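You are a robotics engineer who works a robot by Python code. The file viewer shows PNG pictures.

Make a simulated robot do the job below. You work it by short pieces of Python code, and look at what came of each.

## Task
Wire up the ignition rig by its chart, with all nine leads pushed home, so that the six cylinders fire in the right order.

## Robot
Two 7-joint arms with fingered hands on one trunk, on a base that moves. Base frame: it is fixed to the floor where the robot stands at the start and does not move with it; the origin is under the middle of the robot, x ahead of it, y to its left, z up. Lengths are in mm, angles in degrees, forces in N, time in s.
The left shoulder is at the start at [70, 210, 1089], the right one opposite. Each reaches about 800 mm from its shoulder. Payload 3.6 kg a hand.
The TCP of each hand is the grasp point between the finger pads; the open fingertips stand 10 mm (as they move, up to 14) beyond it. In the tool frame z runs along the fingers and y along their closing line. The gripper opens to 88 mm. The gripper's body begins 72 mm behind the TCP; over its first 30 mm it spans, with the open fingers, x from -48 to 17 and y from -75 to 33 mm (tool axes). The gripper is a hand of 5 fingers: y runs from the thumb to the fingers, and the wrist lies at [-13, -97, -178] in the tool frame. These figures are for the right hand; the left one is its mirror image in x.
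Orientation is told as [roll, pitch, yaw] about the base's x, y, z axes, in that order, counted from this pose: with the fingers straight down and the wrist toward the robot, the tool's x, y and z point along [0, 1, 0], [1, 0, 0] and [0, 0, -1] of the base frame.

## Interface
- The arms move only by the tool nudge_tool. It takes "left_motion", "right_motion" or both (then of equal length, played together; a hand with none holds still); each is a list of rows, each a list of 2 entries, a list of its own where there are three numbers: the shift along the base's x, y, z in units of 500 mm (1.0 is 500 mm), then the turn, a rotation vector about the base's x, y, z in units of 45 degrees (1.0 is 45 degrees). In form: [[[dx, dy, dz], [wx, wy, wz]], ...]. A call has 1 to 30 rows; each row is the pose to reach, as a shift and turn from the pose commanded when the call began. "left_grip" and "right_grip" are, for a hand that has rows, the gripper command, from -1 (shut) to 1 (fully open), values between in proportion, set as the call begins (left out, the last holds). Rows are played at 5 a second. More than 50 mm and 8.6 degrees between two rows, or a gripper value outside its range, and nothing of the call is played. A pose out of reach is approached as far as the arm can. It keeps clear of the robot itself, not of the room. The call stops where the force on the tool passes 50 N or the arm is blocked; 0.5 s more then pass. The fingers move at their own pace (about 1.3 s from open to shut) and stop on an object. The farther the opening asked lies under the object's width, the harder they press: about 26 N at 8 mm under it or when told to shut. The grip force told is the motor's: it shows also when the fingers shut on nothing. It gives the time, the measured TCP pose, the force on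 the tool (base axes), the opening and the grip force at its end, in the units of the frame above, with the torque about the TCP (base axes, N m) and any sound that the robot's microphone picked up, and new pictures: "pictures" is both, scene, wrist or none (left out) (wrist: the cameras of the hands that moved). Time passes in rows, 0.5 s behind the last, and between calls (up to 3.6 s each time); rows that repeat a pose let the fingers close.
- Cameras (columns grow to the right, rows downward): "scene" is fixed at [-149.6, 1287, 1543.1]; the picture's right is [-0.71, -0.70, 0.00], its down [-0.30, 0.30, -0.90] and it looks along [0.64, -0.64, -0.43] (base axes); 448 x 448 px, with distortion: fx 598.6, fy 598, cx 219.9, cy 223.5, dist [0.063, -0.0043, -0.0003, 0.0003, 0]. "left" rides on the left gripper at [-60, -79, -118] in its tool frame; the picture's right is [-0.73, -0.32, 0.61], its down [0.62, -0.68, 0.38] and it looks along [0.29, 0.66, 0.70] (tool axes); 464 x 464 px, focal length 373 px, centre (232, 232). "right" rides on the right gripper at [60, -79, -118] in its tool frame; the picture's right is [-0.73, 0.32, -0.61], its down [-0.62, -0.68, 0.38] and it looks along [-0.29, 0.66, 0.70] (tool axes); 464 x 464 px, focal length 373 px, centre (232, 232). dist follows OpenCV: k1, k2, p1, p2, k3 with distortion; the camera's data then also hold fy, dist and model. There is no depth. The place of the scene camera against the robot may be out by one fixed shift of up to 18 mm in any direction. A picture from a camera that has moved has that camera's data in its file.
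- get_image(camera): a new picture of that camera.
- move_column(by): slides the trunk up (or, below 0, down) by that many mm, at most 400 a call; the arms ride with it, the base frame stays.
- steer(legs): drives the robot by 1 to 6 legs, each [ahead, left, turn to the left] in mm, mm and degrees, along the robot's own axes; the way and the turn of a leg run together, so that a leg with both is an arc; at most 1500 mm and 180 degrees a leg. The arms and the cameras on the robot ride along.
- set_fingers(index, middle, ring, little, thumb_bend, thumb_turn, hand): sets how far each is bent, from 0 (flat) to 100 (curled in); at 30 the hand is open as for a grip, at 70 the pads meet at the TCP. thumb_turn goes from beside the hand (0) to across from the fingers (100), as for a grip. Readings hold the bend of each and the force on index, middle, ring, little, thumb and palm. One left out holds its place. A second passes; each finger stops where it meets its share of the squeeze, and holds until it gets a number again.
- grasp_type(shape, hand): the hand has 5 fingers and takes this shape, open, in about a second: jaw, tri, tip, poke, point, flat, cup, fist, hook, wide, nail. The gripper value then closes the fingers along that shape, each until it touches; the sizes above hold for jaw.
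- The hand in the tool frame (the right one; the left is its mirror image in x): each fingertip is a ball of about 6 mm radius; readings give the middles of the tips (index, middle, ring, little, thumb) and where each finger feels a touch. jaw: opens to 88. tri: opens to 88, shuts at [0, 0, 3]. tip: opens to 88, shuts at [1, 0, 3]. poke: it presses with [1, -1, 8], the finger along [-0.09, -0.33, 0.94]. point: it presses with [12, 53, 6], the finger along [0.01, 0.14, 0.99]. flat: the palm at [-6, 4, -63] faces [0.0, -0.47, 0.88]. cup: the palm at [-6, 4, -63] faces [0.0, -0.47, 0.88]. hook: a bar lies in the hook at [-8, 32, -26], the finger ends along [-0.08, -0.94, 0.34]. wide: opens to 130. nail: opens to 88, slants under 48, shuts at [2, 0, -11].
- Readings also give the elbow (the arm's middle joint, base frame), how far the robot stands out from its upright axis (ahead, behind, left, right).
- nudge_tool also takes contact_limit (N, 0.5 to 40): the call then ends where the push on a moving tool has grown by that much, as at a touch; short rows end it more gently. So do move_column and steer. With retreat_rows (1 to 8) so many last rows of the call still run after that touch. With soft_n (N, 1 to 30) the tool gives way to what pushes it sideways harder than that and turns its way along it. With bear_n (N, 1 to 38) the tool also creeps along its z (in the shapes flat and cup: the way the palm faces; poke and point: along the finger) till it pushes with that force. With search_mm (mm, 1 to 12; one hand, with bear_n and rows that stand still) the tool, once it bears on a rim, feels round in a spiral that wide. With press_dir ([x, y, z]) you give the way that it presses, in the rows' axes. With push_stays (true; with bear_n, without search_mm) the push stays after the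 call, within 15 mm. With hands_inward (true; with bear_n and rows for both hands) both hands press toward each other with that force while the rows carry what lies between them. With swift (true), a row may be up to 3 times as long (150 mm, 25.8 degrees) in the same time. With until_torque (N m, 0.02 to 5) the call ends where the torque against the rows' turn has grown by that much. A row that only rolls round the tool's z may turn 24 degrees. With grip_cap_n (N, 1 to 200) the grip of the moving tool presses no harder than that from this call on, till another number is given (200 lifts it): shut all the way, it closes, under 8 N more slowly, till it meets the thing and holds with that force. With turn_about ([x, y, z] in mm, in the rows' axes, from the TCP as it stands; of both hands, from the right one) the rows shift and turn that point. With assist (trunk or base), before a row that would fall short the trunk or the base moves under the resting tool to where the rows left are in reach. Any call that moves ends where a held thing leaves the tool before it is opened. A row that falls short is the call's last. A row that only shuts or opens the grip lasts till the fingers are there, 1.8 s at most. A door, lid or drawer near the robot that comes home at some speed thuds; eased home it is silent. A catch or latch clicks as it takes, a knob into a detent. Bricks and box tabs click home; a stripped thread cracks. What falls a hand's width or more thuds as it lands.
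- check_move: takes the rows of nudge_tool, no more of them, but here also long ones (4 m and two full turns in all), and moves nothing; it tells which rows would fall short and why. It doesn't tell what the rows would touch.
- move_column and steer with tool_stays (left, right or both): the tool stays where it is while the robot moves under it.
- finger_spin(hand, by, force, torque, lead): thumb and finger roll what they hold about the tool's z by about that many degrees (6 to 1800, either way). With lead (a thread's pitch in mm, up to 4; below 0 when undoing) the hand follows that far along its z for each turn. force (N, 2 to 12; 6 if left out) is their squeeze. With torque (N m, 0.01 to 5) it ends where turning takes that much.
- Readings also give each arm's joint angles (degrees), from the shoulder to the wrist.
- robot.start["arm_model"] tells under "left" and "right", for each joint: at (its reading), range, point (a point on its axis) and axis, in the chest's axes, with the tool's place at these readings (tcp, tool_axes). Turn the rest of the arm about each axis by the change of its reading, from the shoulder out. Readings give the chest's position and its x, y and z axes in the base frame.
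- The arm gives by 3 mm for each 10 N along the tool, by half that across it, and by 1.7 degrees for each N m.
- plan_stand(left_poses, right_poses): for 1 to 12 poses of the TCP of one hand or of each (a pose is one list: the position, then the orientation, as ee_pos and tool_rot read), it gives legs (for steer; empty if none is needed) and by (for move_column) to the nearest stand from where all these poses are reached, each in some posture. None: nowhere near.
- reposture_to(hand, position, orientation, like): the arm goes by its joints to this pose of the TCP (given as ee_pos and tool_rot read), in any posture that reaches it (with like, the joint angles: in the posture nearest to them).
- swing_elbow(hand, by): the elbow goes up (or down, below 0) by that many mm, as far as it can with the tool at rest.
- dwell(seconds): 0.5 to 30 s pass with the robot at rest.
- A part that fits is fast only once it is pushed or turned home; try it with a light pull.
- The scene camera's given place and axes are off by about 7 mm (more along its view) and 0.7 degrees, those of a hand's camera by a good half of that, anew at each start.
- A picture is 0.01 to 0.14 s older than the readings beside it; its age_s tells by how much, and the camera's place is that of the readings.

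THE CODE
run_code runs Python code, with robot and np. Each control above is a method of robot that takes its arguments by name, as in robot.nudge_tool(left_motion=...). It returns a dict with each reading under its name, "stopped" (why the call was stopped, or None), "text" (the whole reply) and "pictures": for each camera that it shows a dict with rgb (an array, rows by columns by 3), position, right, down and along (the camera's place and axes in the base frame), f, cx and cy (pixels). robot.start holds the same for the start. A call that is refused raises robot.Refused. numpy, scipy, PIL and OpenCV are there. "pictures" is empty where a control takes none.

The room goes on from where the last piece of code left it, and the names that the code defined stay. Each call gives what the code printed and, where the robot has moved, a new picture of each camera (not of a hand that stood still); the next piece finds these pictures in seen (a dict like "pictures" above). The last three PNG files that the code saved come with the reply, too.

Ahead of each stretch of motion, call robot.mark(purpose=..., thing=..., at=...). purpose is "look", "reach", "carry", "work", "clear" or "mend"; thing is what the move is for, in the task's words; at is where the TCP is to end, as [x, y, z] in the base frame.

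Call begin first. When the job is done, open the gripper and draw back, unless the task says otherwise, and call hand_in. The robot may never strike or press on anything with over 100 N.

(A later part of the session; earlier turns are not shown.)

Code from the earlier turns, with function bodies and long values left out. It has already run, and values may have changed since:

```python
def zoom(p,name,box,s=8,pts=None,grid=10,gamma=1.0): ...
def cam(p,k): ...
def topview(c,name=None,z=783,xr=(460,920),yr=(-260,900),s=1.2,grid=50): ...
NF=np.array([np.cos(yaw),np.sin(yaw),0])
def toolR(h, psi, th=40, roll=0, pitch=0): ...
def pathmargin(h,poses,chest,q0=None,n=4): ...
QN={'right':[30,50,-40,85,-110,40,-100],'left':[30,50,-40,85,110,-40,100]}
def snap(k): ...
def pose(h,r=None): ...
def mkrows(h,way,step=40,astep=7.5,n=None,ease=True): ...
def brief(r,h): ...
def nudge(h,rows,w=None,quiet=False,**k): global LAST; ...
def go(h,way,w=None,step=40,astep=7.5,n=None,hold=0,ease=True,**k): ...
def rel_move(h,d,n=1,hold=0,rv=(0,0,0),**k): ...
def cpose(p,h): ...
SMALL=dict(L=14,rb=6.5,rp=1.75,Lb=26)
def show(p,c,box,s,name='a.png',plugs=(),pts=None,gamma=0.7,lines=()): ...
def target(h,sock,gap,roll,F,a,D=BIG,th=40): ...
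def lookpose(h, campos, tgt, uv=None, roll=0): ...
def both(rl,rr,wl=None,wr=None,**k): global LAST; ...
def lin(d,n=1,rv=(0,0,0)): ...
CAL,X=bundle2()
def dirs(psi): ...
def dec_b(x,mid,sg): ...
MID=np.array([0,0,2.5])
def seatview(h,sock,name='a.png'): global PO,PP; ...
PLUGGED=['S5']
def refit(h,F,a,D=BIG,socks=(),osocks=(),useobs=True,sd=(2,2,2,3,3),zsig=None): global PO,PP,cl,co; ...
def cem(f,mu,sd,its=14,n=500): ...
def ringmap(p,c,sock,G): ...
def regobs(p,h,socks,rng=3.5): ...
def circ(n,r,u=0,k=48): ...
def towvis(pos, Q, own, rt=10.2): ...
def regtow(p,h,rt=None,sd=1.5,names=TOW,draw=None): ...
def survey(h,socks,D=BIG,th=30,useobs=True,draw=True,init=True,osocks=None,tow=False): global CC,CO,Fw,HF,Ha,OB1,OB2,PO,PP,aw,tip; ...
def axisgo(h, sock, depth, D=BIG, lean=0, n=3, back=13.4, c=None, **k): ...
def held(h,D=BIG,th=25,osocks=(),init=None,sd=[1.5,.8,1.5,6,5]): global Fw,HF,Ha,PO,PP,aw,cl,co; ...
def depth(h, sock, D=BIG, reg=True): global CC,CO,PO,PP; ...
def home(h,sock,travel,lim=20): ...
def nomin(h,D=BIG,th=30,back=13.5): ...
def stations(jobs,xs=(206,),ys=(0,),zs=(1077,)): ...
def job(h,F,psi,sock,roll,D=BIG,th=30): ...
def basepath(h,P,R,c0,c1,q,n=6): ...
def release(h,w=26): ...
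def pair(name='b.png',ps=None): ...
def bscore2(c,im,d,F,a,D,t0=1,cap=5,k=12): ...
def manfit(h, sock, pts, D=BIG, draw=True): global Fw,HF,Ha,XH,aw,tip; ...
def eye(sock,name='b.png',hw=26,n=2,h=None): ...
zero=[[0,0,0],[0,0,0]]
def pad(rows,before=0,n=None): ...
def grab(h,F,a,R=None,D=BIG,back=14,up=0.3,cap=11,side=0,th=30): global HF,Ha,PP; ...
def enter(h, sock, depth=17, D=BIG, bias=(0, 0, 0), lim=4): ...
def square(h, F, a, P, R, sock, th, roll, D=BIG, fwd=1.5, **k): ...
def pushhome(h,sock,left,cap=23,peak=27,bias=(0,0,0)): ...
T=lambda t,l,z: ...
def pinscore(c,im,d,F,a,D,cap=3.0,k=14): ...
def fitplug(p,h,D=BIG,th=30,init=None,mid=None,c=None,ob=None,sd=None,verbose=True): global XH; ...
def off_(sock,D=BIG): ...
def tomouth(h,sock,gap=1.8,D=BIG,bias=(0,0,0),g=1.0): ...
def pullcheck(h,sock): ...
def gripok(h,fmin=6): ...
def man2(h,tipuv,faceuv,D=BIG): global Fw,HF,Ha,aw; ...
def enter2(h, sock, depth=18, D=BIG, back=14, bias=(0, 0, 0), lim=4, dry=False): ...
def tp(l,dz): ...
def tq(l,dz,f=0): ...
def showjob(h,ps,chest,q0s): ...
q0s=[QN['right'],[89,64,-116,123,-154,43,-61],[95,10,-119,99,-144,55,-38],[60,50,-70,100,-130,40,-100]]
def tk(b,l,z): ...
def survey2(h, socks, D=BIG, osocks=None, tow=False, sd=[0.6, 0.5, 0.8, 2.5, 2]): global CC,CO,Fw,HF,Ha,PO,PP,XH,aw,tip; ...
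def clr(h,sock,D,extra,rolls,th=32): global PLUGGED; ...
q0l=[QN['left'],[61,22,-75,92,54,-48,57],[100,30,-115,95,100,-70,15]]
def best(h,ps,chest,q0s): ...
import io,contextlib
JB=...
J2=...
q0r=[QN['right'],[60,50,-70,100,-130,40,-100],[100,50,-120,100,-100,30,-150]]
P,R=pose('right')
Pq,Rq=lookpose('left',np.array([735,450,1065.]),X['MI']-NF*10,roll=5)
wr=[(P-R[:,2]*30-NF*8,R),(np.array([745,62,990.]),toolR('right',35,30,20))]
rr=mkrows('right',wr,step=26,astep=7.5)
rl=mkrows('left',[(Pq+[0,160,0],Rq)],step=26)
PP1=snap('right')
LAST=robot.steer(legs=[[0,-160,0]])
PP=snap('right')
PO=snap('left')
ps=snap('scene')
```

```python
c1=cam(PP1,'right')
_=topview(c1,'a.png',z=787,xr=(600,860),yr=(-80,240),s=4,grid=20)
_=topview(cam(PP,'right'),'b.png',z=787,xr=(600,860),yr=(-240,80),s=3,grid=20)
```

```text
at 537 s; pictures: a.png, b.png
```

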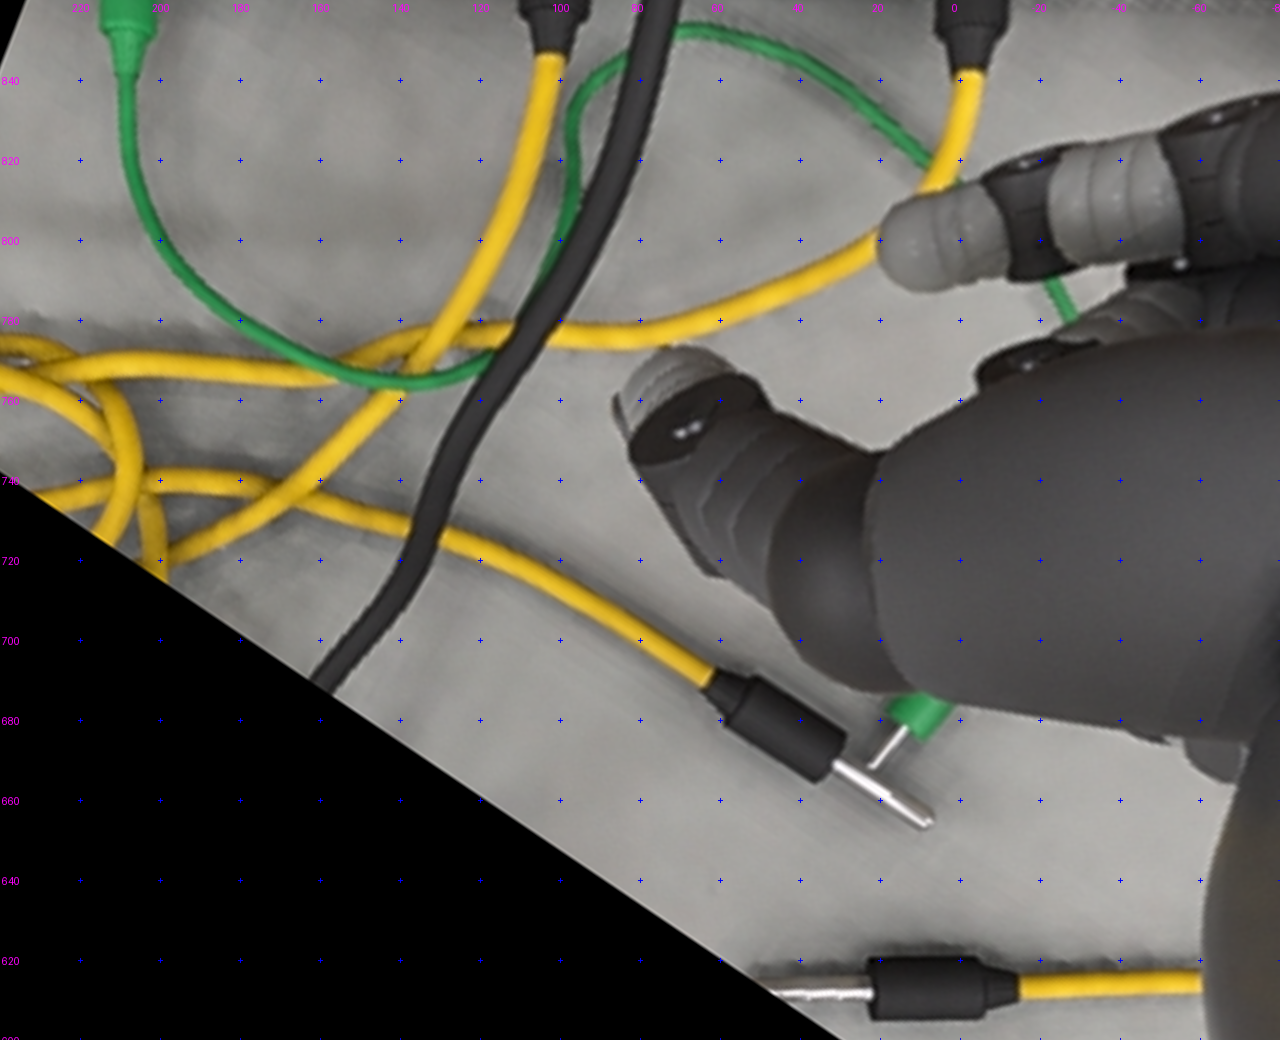

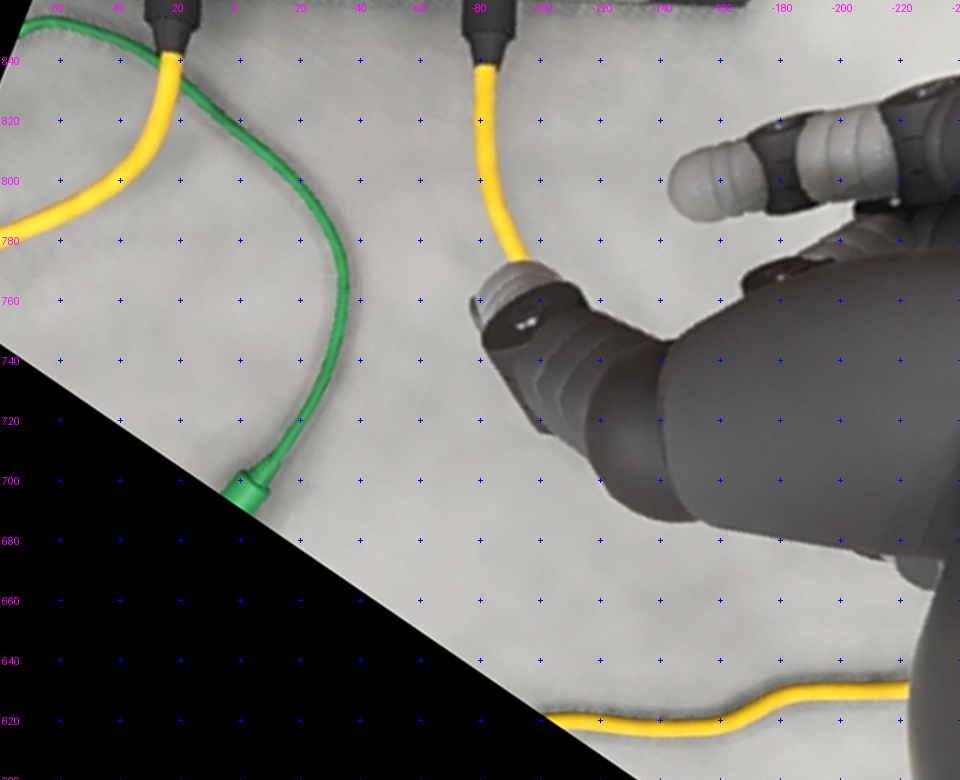

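```python
FG=np.array([679,13,786.9]);aG=dirs(133)[0];chest=np.array(LAST['chest position'])
P,R=pose('right')
for psi in (120,125,130):
  for th in (30,):
    Rk=toolR('right',psi,th,2);Pk=FG-aG*14-Rk@MID;Pk[2]=790
    wr=[(np.array([715,-55,900.]),toolR('right',85,30,10)),(Pk-aG*10+[0,0,26],Rk),(Pk,Rk)]
    print(psi,th,[(round(m),q.astype(int).tolist()) for m,q in pathmargin('right',[(P,R)]+wr,chest,q0=LAST['right_joint angles'])][1:])
    print(robot.check_move(right_motion=mkrows('right',wr,step=30))['text'].split('\n')[0])
```

```text
120 30 [(25, [90, 61, -92, 119, -107, 54, -100]), (21, [70, 55, -84, 108, -92, 41, -151]), (22, [68, 53, -86, 108, -96, 37, -150])]
every row is in reach
125 30 [(25, [90, 61, -92, 119, -107, 54, -100]), (11, [66, 53, -78, 105, -87, 45, -161]), (12, [63, 52, -79, 105, -91, 43, -160])]
every row is in reach
130 30 [(25, [90, 61, -92, 119, -107, 54, -100]), (3, [63, 51, -73, 102, -84, 50, -169]), (3, [59, 50, -72, 102, -87, 48, -169])]
every row is in reach
at 537 s; pictures: scene
```

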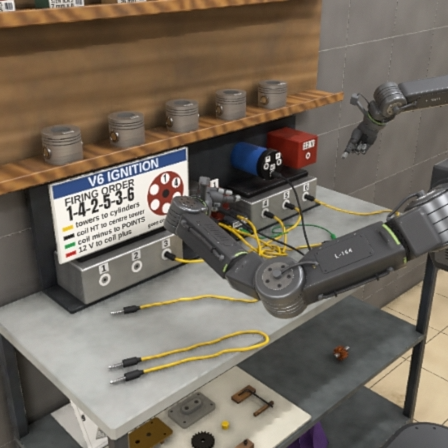

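```python
Rk=toolR('right',128,30,2);Pk=FG-aG*14-Rk@MID;Pk[2]=790
wr=[(np.array([715,-55,900.]),toolR('right',85,30,10)),(Pk-aG*10+[0,0,22],Rk)]
robot.mark(purpose='reach',thing='free plug of the green lead',at=Pk.round().tolist())
go('right',wr,step=28,astep=8)
F,a=refit('right',FG,aG,SMALL,useobs=False,sd=(3,3,1,5,2),zsig=.3)
```

```text
stop: None | t 540.2 pos [694.1, -6.7, 813.1] rot [29.9, 2.1, 38.1] F [0.8, -0.3, -0.2] T [-0.01, 0.01, -0.02] w 26.8 gf 0.0
  J [87.7, 52.7, -106.3, 104.1, -69.9, 32.7, -171.8] tips [0.9, 18.1, 3.0] [-0.8, -18.5, 2.2] ff [0.1, 0.0, 0.1, 0.1, 0.0, 0.0]
  > right joints allow a turn about the tool's z of: [140.0, 0.0]
plug at [677.6  11.2 786.9 142.2  -0.1] score 107.3
body centre in tool [-2.4 -0.3 27.6] axis [ 0.83 -0.24  0.49]
at 540 s; pictures: scene, right, a.png
```

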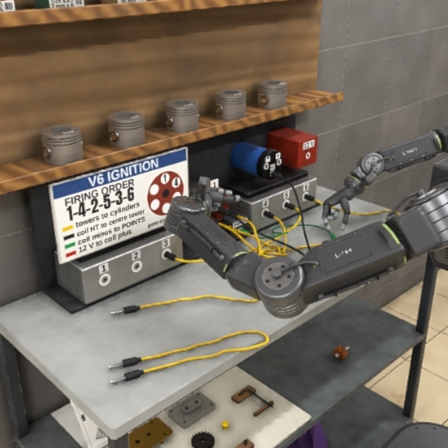

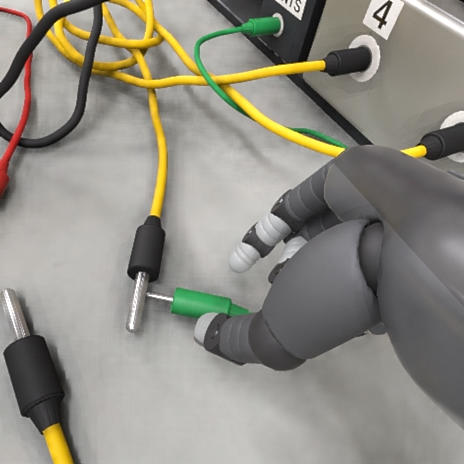

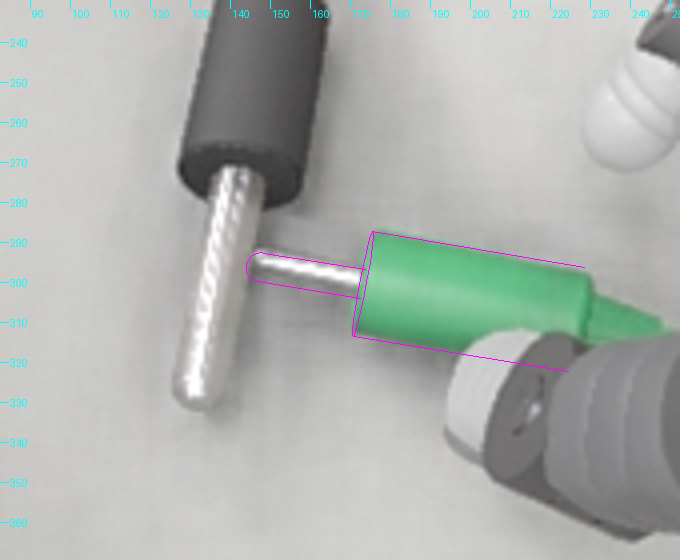

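```python
Rk=pose('right')[1];Rk=toolR('right',127.5,30,2)
ok=grab('right',F,a,R=Rk,D=SMALL,back=15,up=-0.2,cap=11)
```

```text
down: False [689.5, 3.7, 789.5] [-1.0, -0.2, 1.1] ['right_touch: [[-4.2, 19.2, 9.3], -, -, -, -]']
stop: None | t 543.2 pos [689.5, 1.1, 790.5] rot [30.0, 2.0, 37.4] F [0.5, 0.6, 1.2] T [0.02, -0.02, 0.0] w 10.3 gf 9.8
  J [85.5, 51.4, -108.0, 104.3, -73.4, 28.9, -169.2] tips [1.0, 10.2, 3.0] [-0.2, -9.8, 2.1] ff [6.4, 0.1, 0.0, 0.2, 4.7, 0.1]
  > right_touch: [[-0.9, 7.7, 5.0], -, -, -, [1.1, -6.0, 3.1]]
  > right joints allow a turn about the tool's z of: [0.0, 0.0]
plug fit [behind,dy,dn,tilt,yaw] [13.9 -1.5  2.5 34.6 -7.3] score [87.0]
at 543 s; pictures: scene, right, a.png
```

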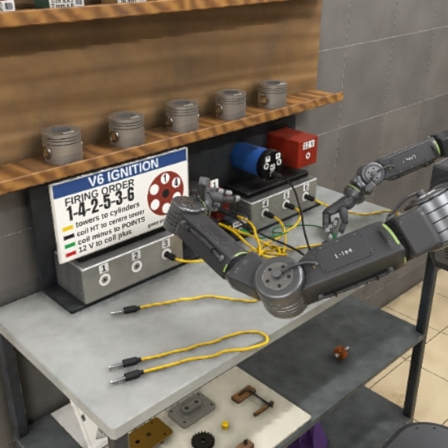

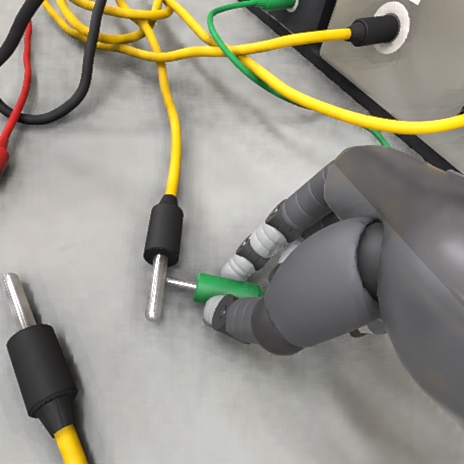

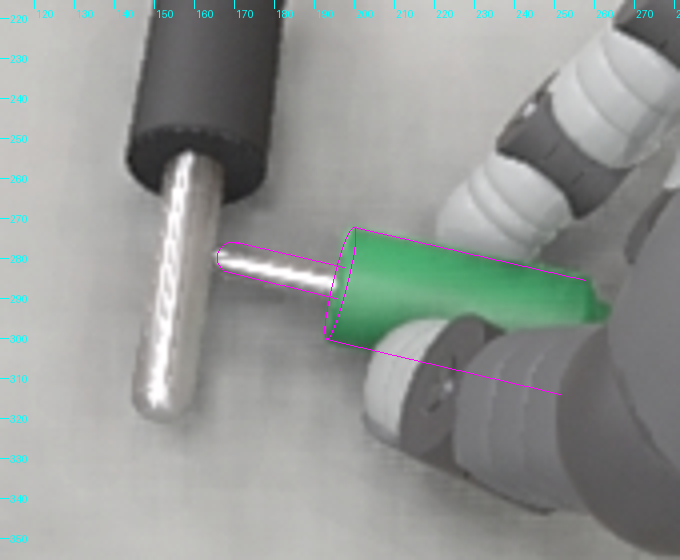

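```python
rel_move('right',[0,0,-1.7],n=1,hold=1,w=19)
print([l for l in LAST['text'].split('\n') if 'touch' in l])
rel_move('right',[0,0,0],n=1,hold=3,w=0,grip_cap_n=11)
PP=snap('right');HF,Ha=fitplug(PP,'right',SMALL,th=30,init=[14,-.6,1,31,-6],sd=[1.5,.8,1.5,3,4])
P,R=cpose(PP,'right');c=cam(PP,'right');q=c.proj(P+R@HF);_=show(PP,c,(q[0]-85,q[1]-70,q[0]+85,q[1]+70),4,'a.png',plugs=[(P+R@HF,R@Ha,SMALL)])
```

```text
stop: None | t 544.3 pos [688.0, 2.0, 789.5] rot [30.0, 2.0, 37.4] F [-0.1, 0.6, 3.8] T [0.05, -0.01, 0.0] w 17.5 gf 0.1
  J [85.4, 51.3, -107.9, 104.0, -73.4, 28.9, -169.4] tips [1.0, 11.6, 2.3] [0.4, -12.7, 2.3] ff [2.6, 0.1, 0.1, 0.0, 0.9, 0.0]
  > right_touch: [[-3.9, 10.7, 8.7], -, -, -, [-3.2, -13.1, 7.9]]
  > right joints allow a turn about the tool's z of: [0.0, 0.0]
['right_touch: [[-3.9, 10.7, 8.7], -, -, -, [-3.2, -13.1, 7.9]]']
stop: None | t 545.7 pos [688.5, 2.0, 789.6] rot [30.0, 2.0, 37.4] F [0.1, 0.3, 3.5] T [0.05, -0.01, 0.0] w 11.7 gf 10.5
  J [85.4, 51.2, -107.9, 104.0, -73.3, 28.9, -169.4] tips [0.4, 8.6, 2.4] [-0.1, -9.4, 2.2] ff [12.9, 0.0, 0.1, 0.0, 9.5, 0.0]
  > right_touch: [[-0.6, 6.8, 4.5], -, -, -, [0.6, -5.5, 1.9]]
  > right joints allow a turn about the tool's z of: [0.0, 0.0]
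plug fit [behind,dy,dn,tilt,yaw] [13.8 -1.6  2.2 33.5 -3.9] score [90.0]
at 546 s; pictures: scene, a.png
```

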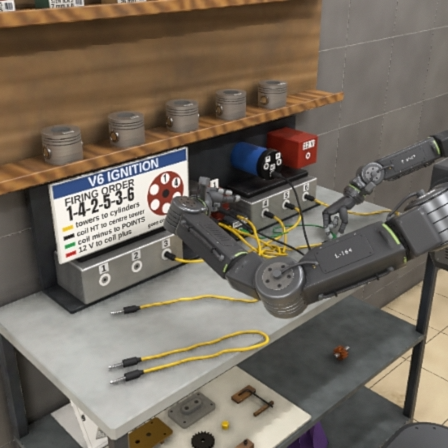

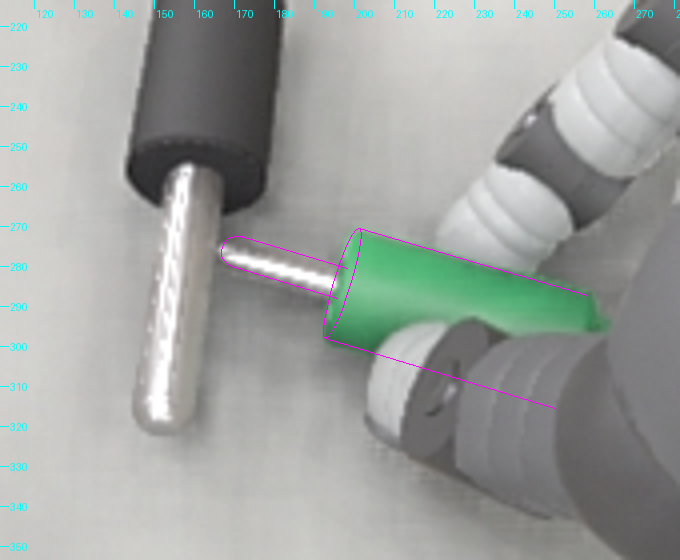

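```python
roll=28
XH=np.array([13.8,-1,1.2,31,-3.]);F_,a_=dec_b(XH[None],MID,1);HF,Ha=F_[0],a_[0]
Pt,Rt=target('right','MI',12,roll,HF,Ha,SMALL,30)
P,R=pose('right');chest=np.array(LAST['chest position'])
w1=[(P+[3,-3,22],R),(np.array([705,0,850.]),toolR('right',100,30,6))]
w2=[(np.array([728,15,925.]),toolR('right',55,30,15)),(np.array([762,50,990.]),toolR('right',15,30,25)),(Pt-NF*28+[0,-5,8],Rt),(Pt,Rt)]
print(Pt,[(round(m),q.astype(int).tolist()) for m,q in pathmargin('right',[(P,R)]+w1+w2,chest,q0=LAST['right_joint angles'])][2:])
robot.mark(purpose='carry',thing='green plug to the coil minus socket',at=Pt.round().tolist())
rows=mkrows('right',w1+w2,step=20,astep=7);print(len(rows))
nudge('right',rows)
survey('right',['MI','PL'],SMALL,th=28,osocks=['MI','PL']);pair()
```

```text
[822.68412045  98.95871557 982.43291712] [(28, [77, 55, -87, 116, -113, 47, -112]), (15, [110, 41, -109, 119, -114, 66, -47]), (11, [128, 20, -120, 102, -86, 70, -13]), (6, [126, 3, -123, 82, -74, 75, 0]), (6, [122, 1, -123, 73, -76, 75, -4])]
24
stop: None | t 551.3 pos [823.9, 101.2, 983.8] rot [29.3, 27.8, -95.9] F [0.4, -0.3, -0.2] T [0.0, 0.02, -0.02] w 9.3 gf 5.0
  J [122.3, 1.8, -122.3, 74.0, -76.1, 76.0, -4.0] tips [0.9, 9.8, 3.0] [0.9, -11.2, 3.4] ff [3.9, 0.0, 0.0, 0.0, 3.8, 0.0]
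  > right_touch: [[1.4, 6.0, 2.7], -, -, -, [0.6, -5.4, 3.1]]
  > right joints allow a turn about the tool's z of: [360.0, -110.0]
right MI [-3.4 -0.6] 2.24; PL [-3.6 -0.6] 2.21; cam shift [-1.5 -0.2  0. ] [ 0.01  0.02 -0.06] res 0.6
left joint shift [ 0.7 -1.1] {'MI': np.float64(2.09), 'PL': np.float64(1.86)}
plug fit [behind,dy,dn,tilt,yaw] [14.4 -2.2  2.2 27.  -3.3] score [99.2]
tip rel socket: in -10.8 left 1.2 up 2.2 | axis yaw -1.7 pitch 3.8
plug fit [behind,dy,dn,tilt,yaw] [14.1 -1.5  3.7 20.6 -6.9] score [181.8, 181.6, 181.9]
tip rel socket: in -11.1 left 1.4 up 4.2 | axis yaw -1.4 pitch 11.1
at 551 s; pictures: scene, right, a.png, b.png
```

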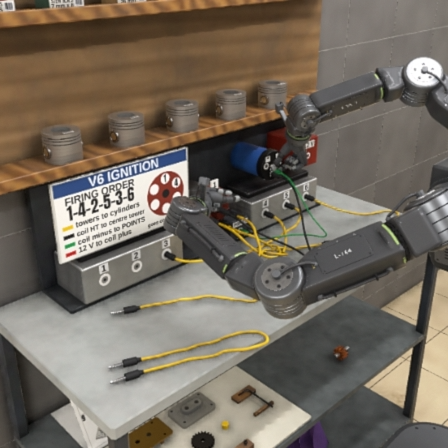

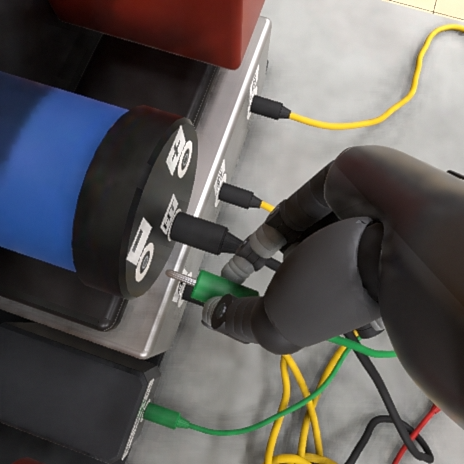

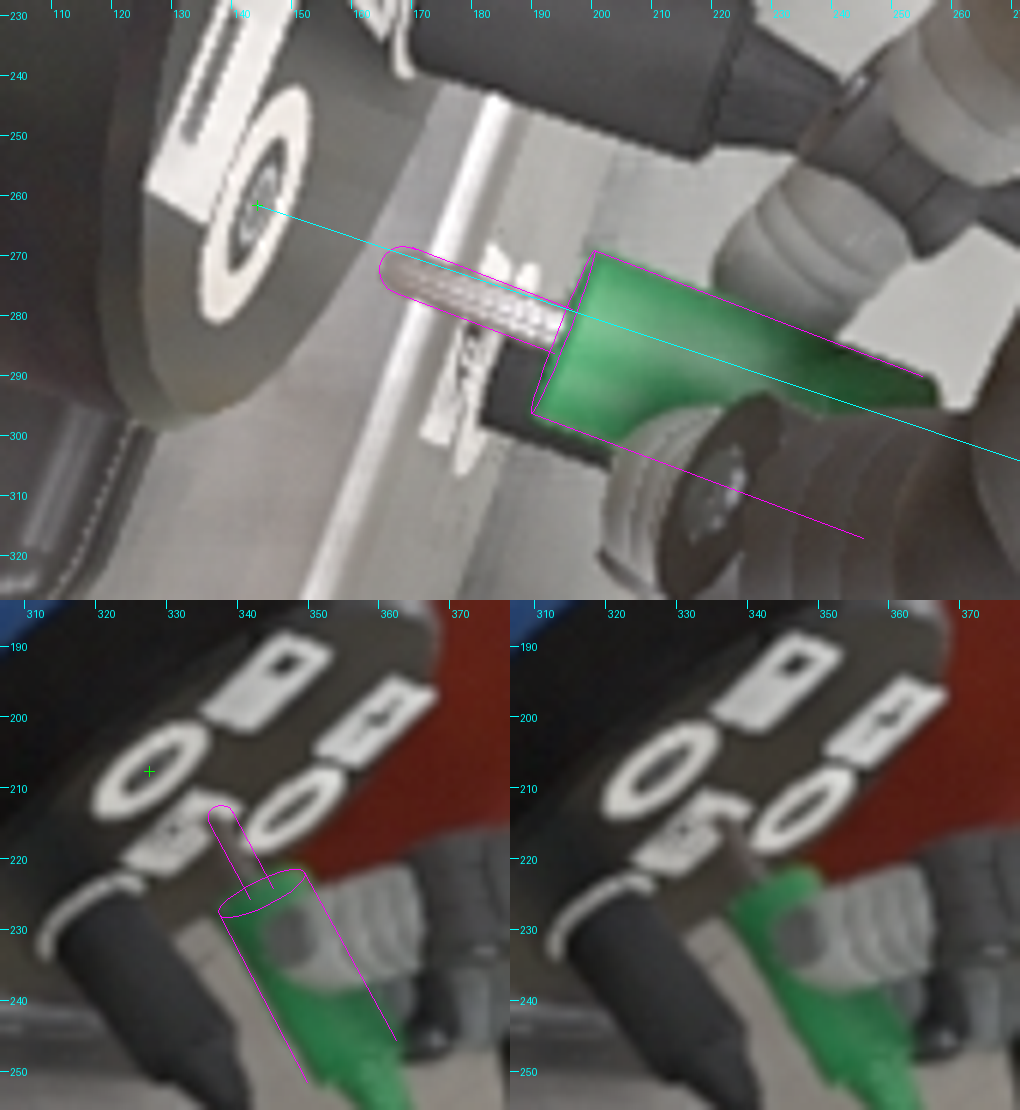

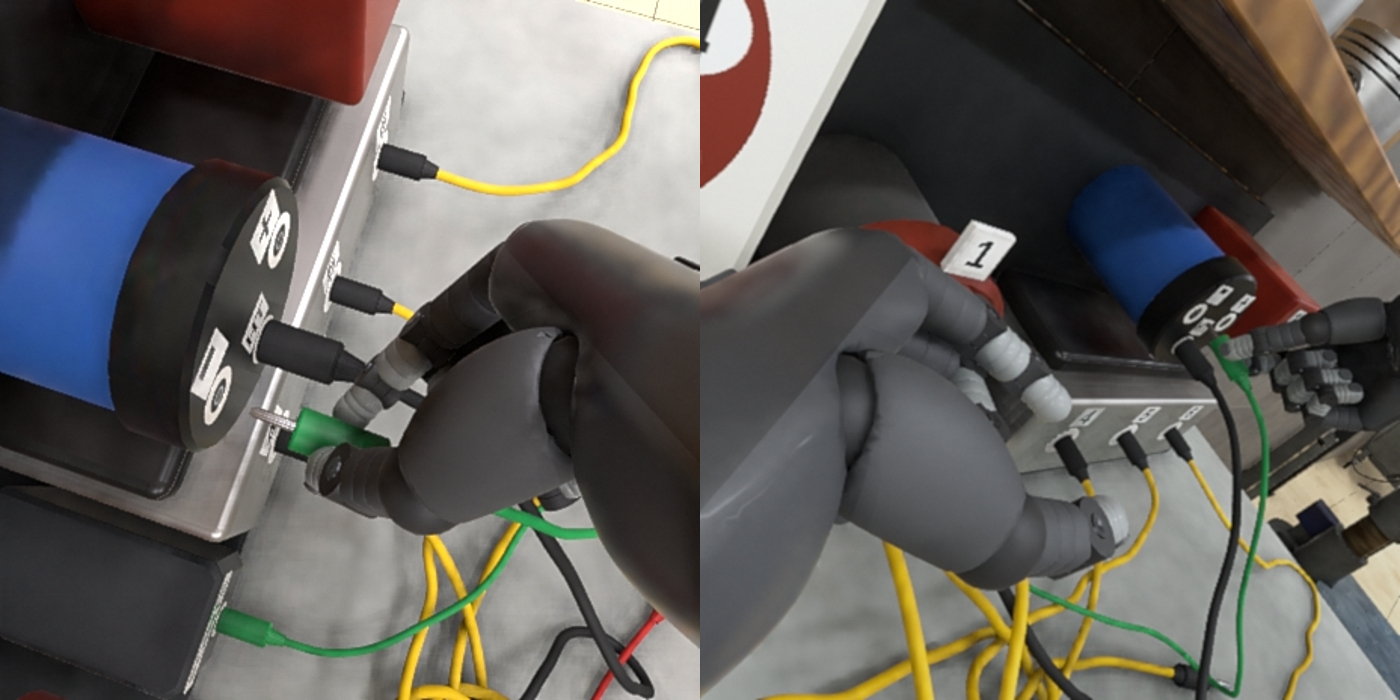

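```python
manfit('right','MI',[(336.3,215.2),(342,223.2),(356.3,248)],SMALL,draw=False)
robot.mark(purpose='work',thing='push the green plug into the coil minus socket',at=(X['MI']-NF*14).round().tolist())
tomouth('right','MI',2.0,D=SMALL)
survey2('right',['MI','PL'],SMALL,osocks=['MI','PL']);eye('MI')
```

```text
manual fit [14.4 -1.3  3.7 23.1 -5.8] 97.7
tip rel socket: in -10.8 left 1.3 up 2.7 | axis yaw -1.3 pitch 8.3
stop: None | t 552.4 pos [833.4, 98.9, 979.2] rot [29.4, 27.8, -95.9] F [0.3, 0.3, -0.2] T [0.0, -0.03, 0.02] w 9.9 gf 5.1
  J [121.1, 1.4, -122.6, 71.9, -76.4, 75.7, -5.4] tips [0.9, 9.8, 3.0] [0.3, -11.3, 3.1] ff [3.8, 0.0, 0.0, 0.0, 3.7, 0.0]
  > right_touch: [[0.9, 6.5, 3.5], -, -, -, [0.8, -5.8, 2.1]]
  > right joints allow a turn about the tool's z of: [350.0, -110.0]
right MI [-5.4  1.2] 1.99; PL [-5.4  1.3] 2.00; cam shift [-2.1 -1.   0.5] [-0.02  0.03 -0.04] res 0.5
left joint shift [ 0.75 -1.05] {'MI': np.float64(2.06), 'PL': np.float64(1.86)}
kept fit [14.6 -1.4  3.5 23.9 -6.1] 98.9
tip rel socket: in -1.9 left -0.1 up -1.4 | axis yaw -0.7 pitch 7.7
at 552 s; pictures: scene, right, a.png, b.png
```

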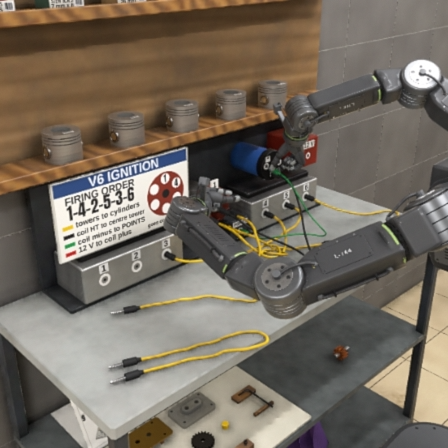

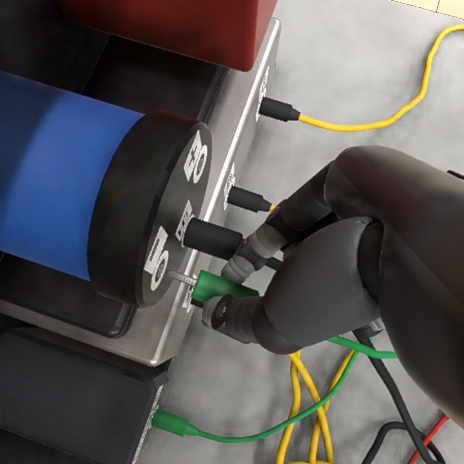

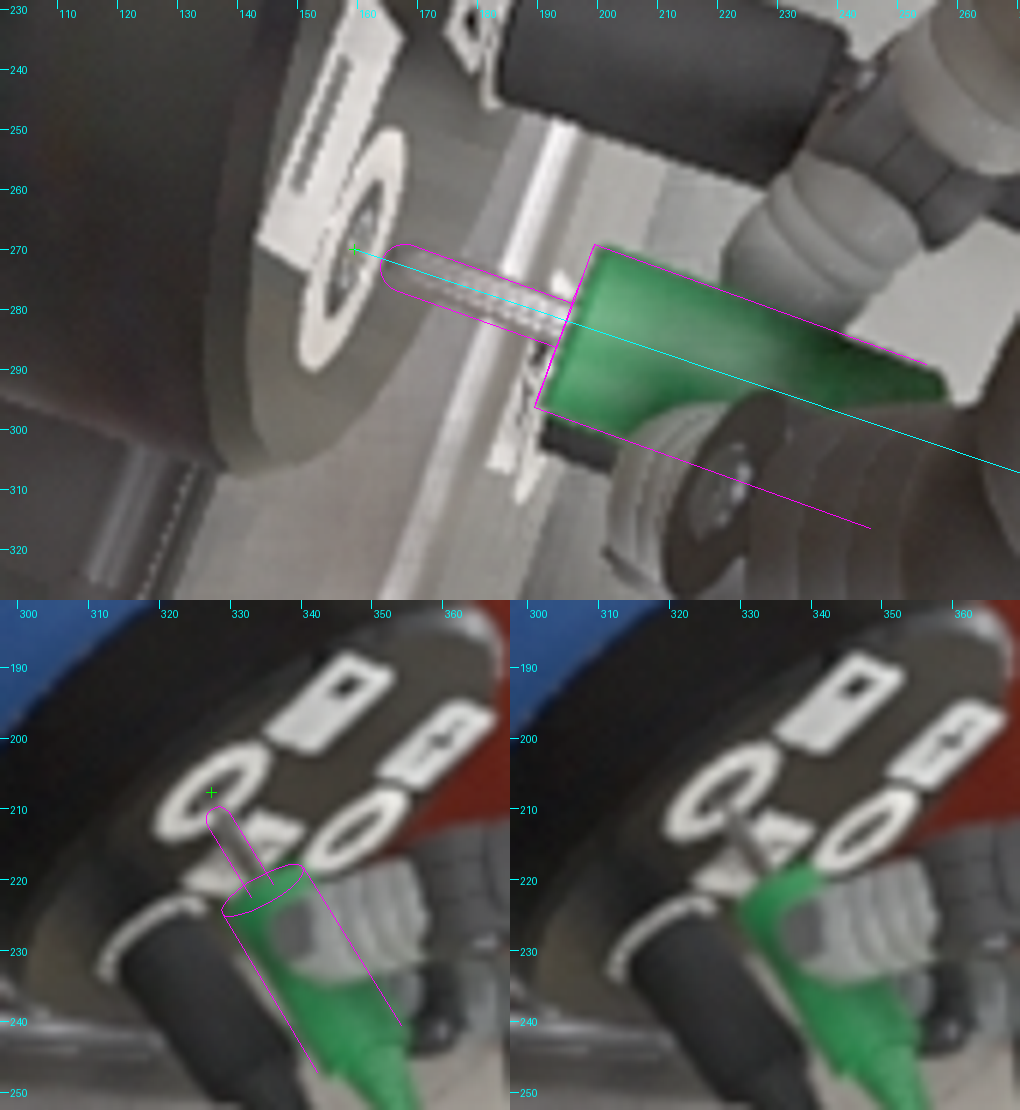

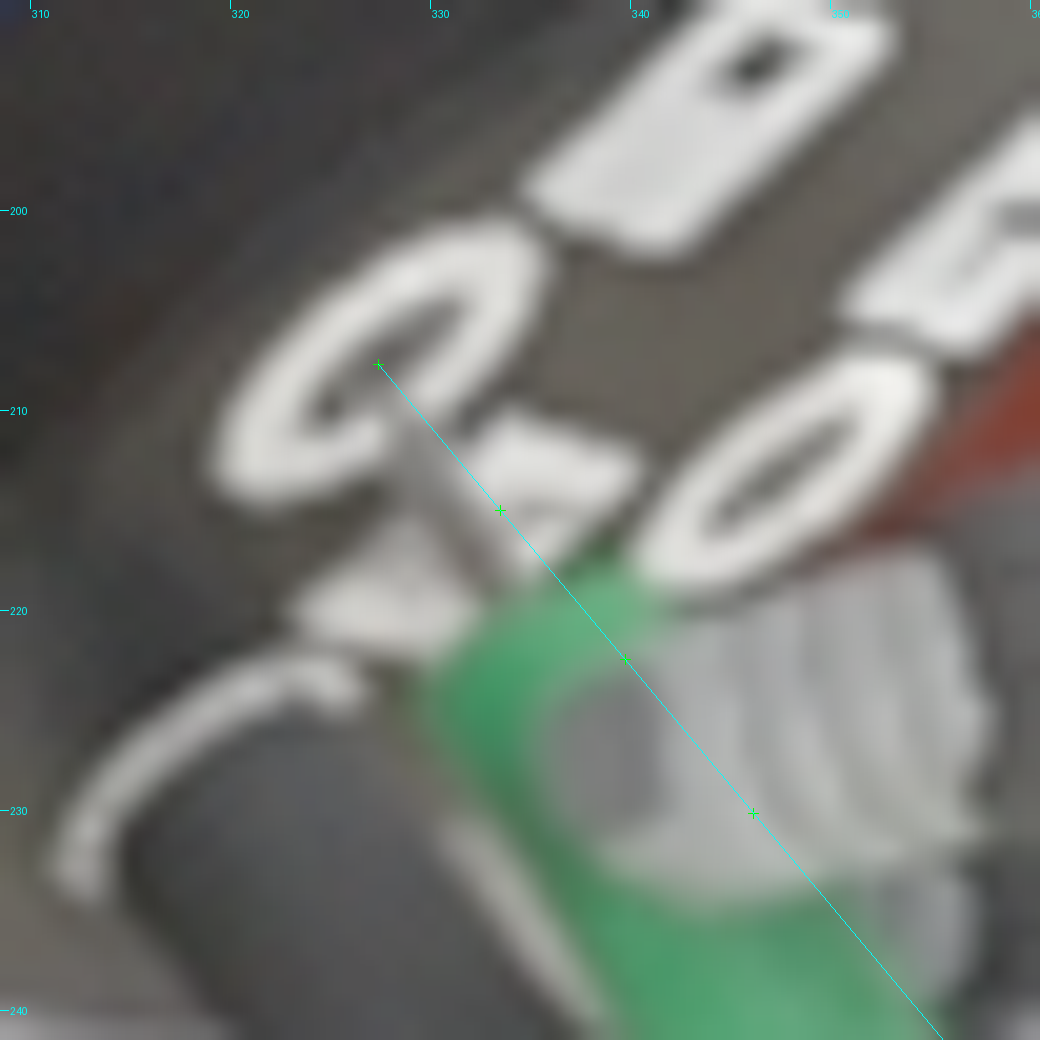

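```python
manfit('right','MI',[(329.3,211.5),(333.7,218.7),(335.4,221.4),(349.5,244.5)],SMALL,draw=False)
if off_('MI',SMALL)<2:
    enter2('right','MI',9,D=SMALL,back=14.5,lim=5)
    F,a,P,R=depth('right','MI',SMALL,d0=7,sd=3)
```

```text
manual fit [14.5 -1.8  2.8 24.  -6.3] 100.9
tip rel socket: in -2.0 left 0.1 up -0.6 | axis yaw -0.5 pitch 7.8
stop: stopped in row 8 (right hand): the force on the tool changed by as much as was asked; the commanded pose now lies on the row's line, as far along as the tool got | t 555.0 pos [842.0, 97.0, 982.8] rot [29.3, 27.6, -95.9] F [-1.3, -0.9, -1.0] T [0.03, 0.01, 0.01] w 11.1 gf 11.0
  J [120.3, 0.7, -122.4, 68.6, -76.2, 76.4, -7.6] tips [2.3, 9.8, 3.4] [1.1, -9.9, 1.1] ff [9.3, 0.0, 0.0, 0.0, 8.6, 0.0]
  > right_touch: [[2.3, 7.0, 3.2], -, -, -, [1.0, -4.6, 2.2]]
  > right joints allow a turn about the tool's z of: [360.0, -110.0]
  > stopped in row 8 (right hand): the force on the tool changed by as much as was asked; the commanded pose now lies on the row's line, as far along as the tool got
left joint shift [ 1.05 -1.1 ] {'MI': np.float64(1.92)}
right MI [-2.3 -0.3] 1.46; cam shift [-0.9 -0.2 -0.1] [-0.    0.02 -0.  ] res 0.1
depth 6.0 yaw 2.9 pitch -2.7
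body centre in tool [-0.  -2.1  2.3] axis [ 0.82 -0.08  0.57]
at 555 s; pictures: scene, right, a.png
```

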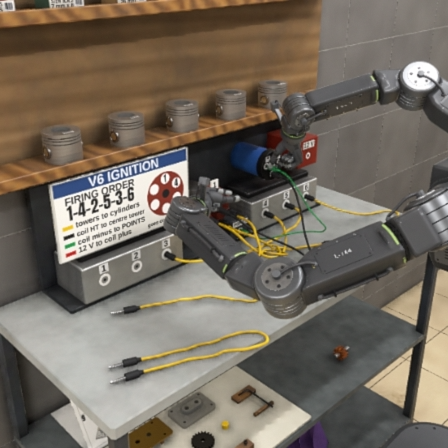

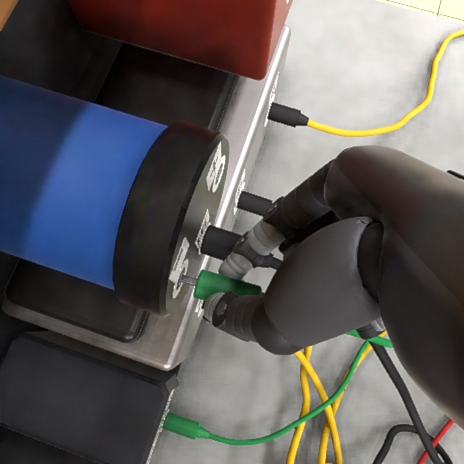

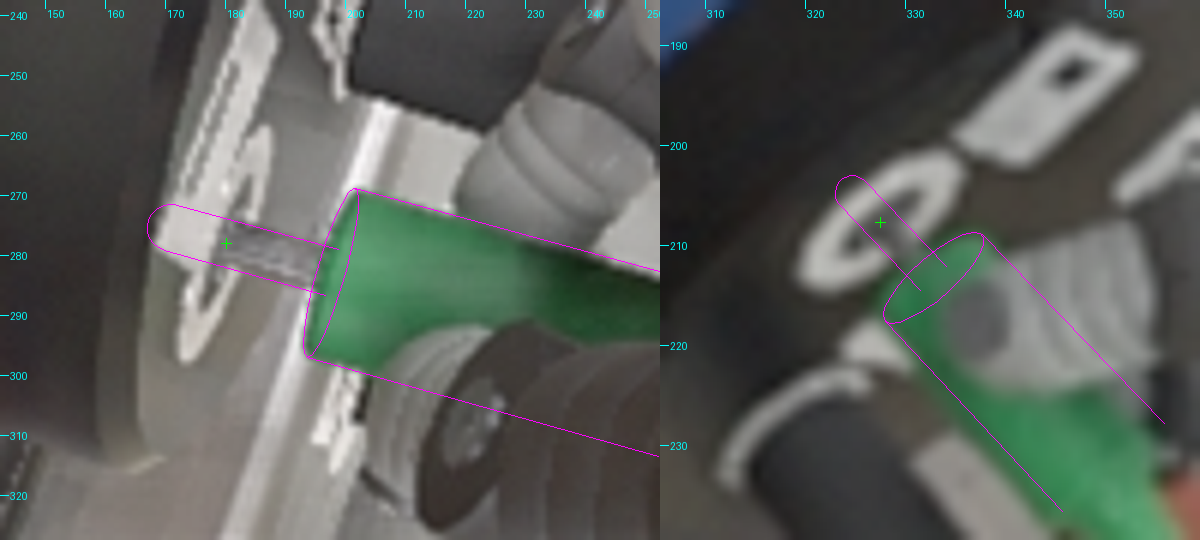

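```python
square('right',F,a,P,R,'MI',33,28,D=SMALL,fwd=2.5,contact_limit=9)
f=max(-(np.array(LAST['right_wrist_force'])@NF),0)
r=nudge('right',[zero]*2+lin(NF*(6.5+(20-f)*.45),5),w=0,grip_cap_n=26,contact_limit=26-f);seatview('right','MI')
```

```text
square: shift [ 2.5  0.9 -1.1] turn [ 0.1 -3.2  1.8] [(7, 'pip1', 'coil'), (15, 'pip2', 'plugHT'), (17, 'pip3', 'plugHT')]
stop: None | t 555.8 pos [842.7, 98.2, 982.8] rot [33.2, 28.2, -92.4] F [-3.1, 0.1, 0.2] T [0.02, 0.04, -0.02] w 11.3 gf 10.0
  J [121.3, 1.8, -123.2, 72.4, -79.3, 73.0, -5.1] tips [1.6, 10.0, 3.9] [1.1, -9.9, 1.1] ff [5.7, 0.0, 0.0, 0.0, 5.4, 0.0]
  > right_touch: [[1.2, 6.7, 3.1], -, -, -, [1.1, -4.5, 2.2]]
  > right joints allow a turn about the tool's z of: [350.0, -100.0]
stop: None | t 557.6 pos [851.8, 96.9, 982.8] rot [32.8, 28.2, -92.5] F [-13.9, -1.3, -0.3] T [0.01, 0.08, -0.03] w 8.3 gf 26.4
  J [119.8, 0.9, -123.1, 68.4, -79.0, 73.4, -7.8] tips [1.6, 10.0, 3.9] [0.6, -7.4, 0.6] ff [24.7, 0.1, 0.0, 0.1, 24.3, 0.0]
  > right_touch: [[1.0, 8.0, 2.9], -, -, -, [0.1, -3.3, 0.4]]
  > right joints allow a turn about the tool's z of: [360.0, -100.0]
  > heard: snap
at 558 s; pictures: scene, right, a.png
```

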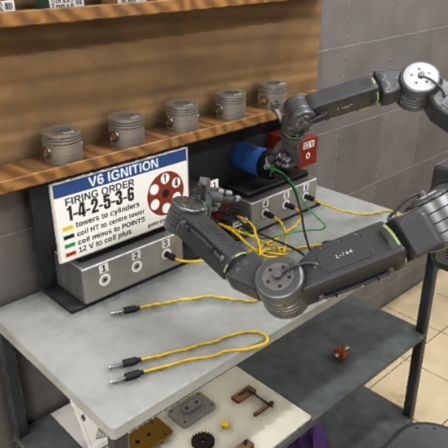

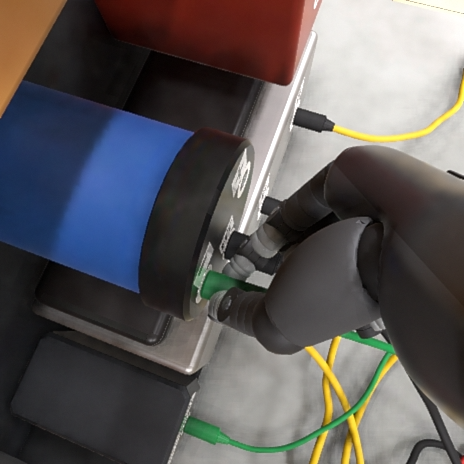

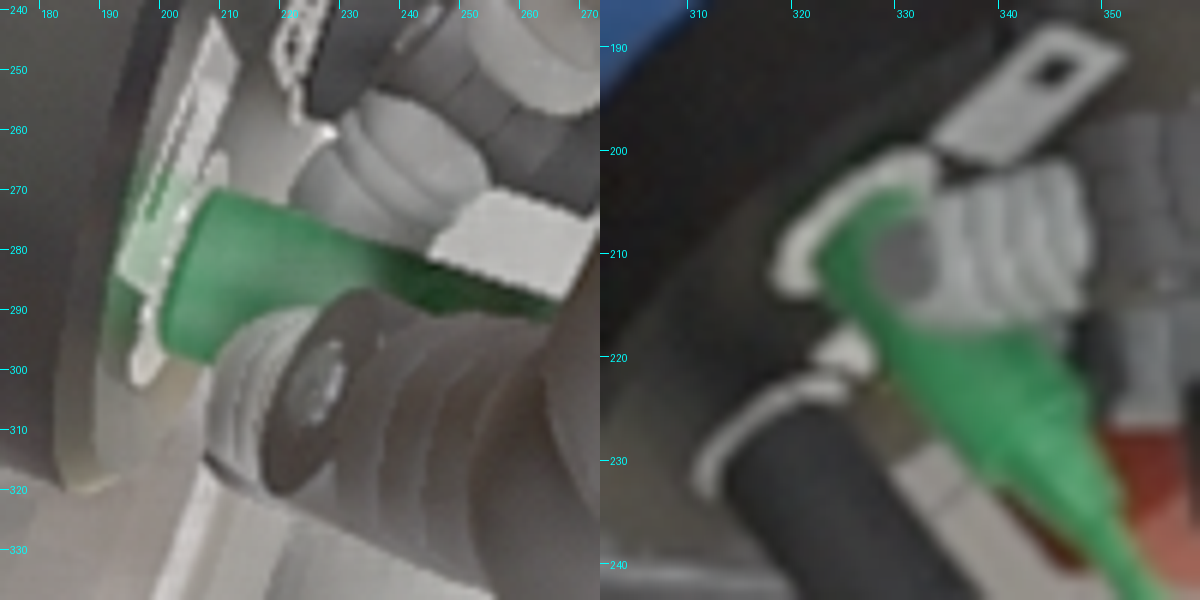

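```python
pullcheck('right','MI');PLUGGED.append('MI')
PO=snap('left');co=cam(PO,'left')
for uv in ((395,362),(420,385),(440,365),(380,345),(460,300)):
    d=co.ray(uv);print(uv,(co.pos+d*(-co.pos[2]/d[2])).round())
ps=snap('scene');cs=cam(ps,'scene')
_=topview(cs,'b.png',z=0,xr=(-200,1400),yr=(-1600,400),s=.6,grid=200)
zoom(PO,'c.png',(344,240,464,464),4,gamma=.7)
```

```text
pull 4.1 N False [849.4, 97.6, 981.1] []
(395, 362) [  575. -2441.     0.]
(420, 385) [  359. -2559.     0.]
(440, 365) [  322. -3285.     0.]
(380, 345) [  722. -2411.     0.]
(460, 300) [  592. -6516.     0.]
at 559 s; pictures: scene, right, b.png, c.png
```

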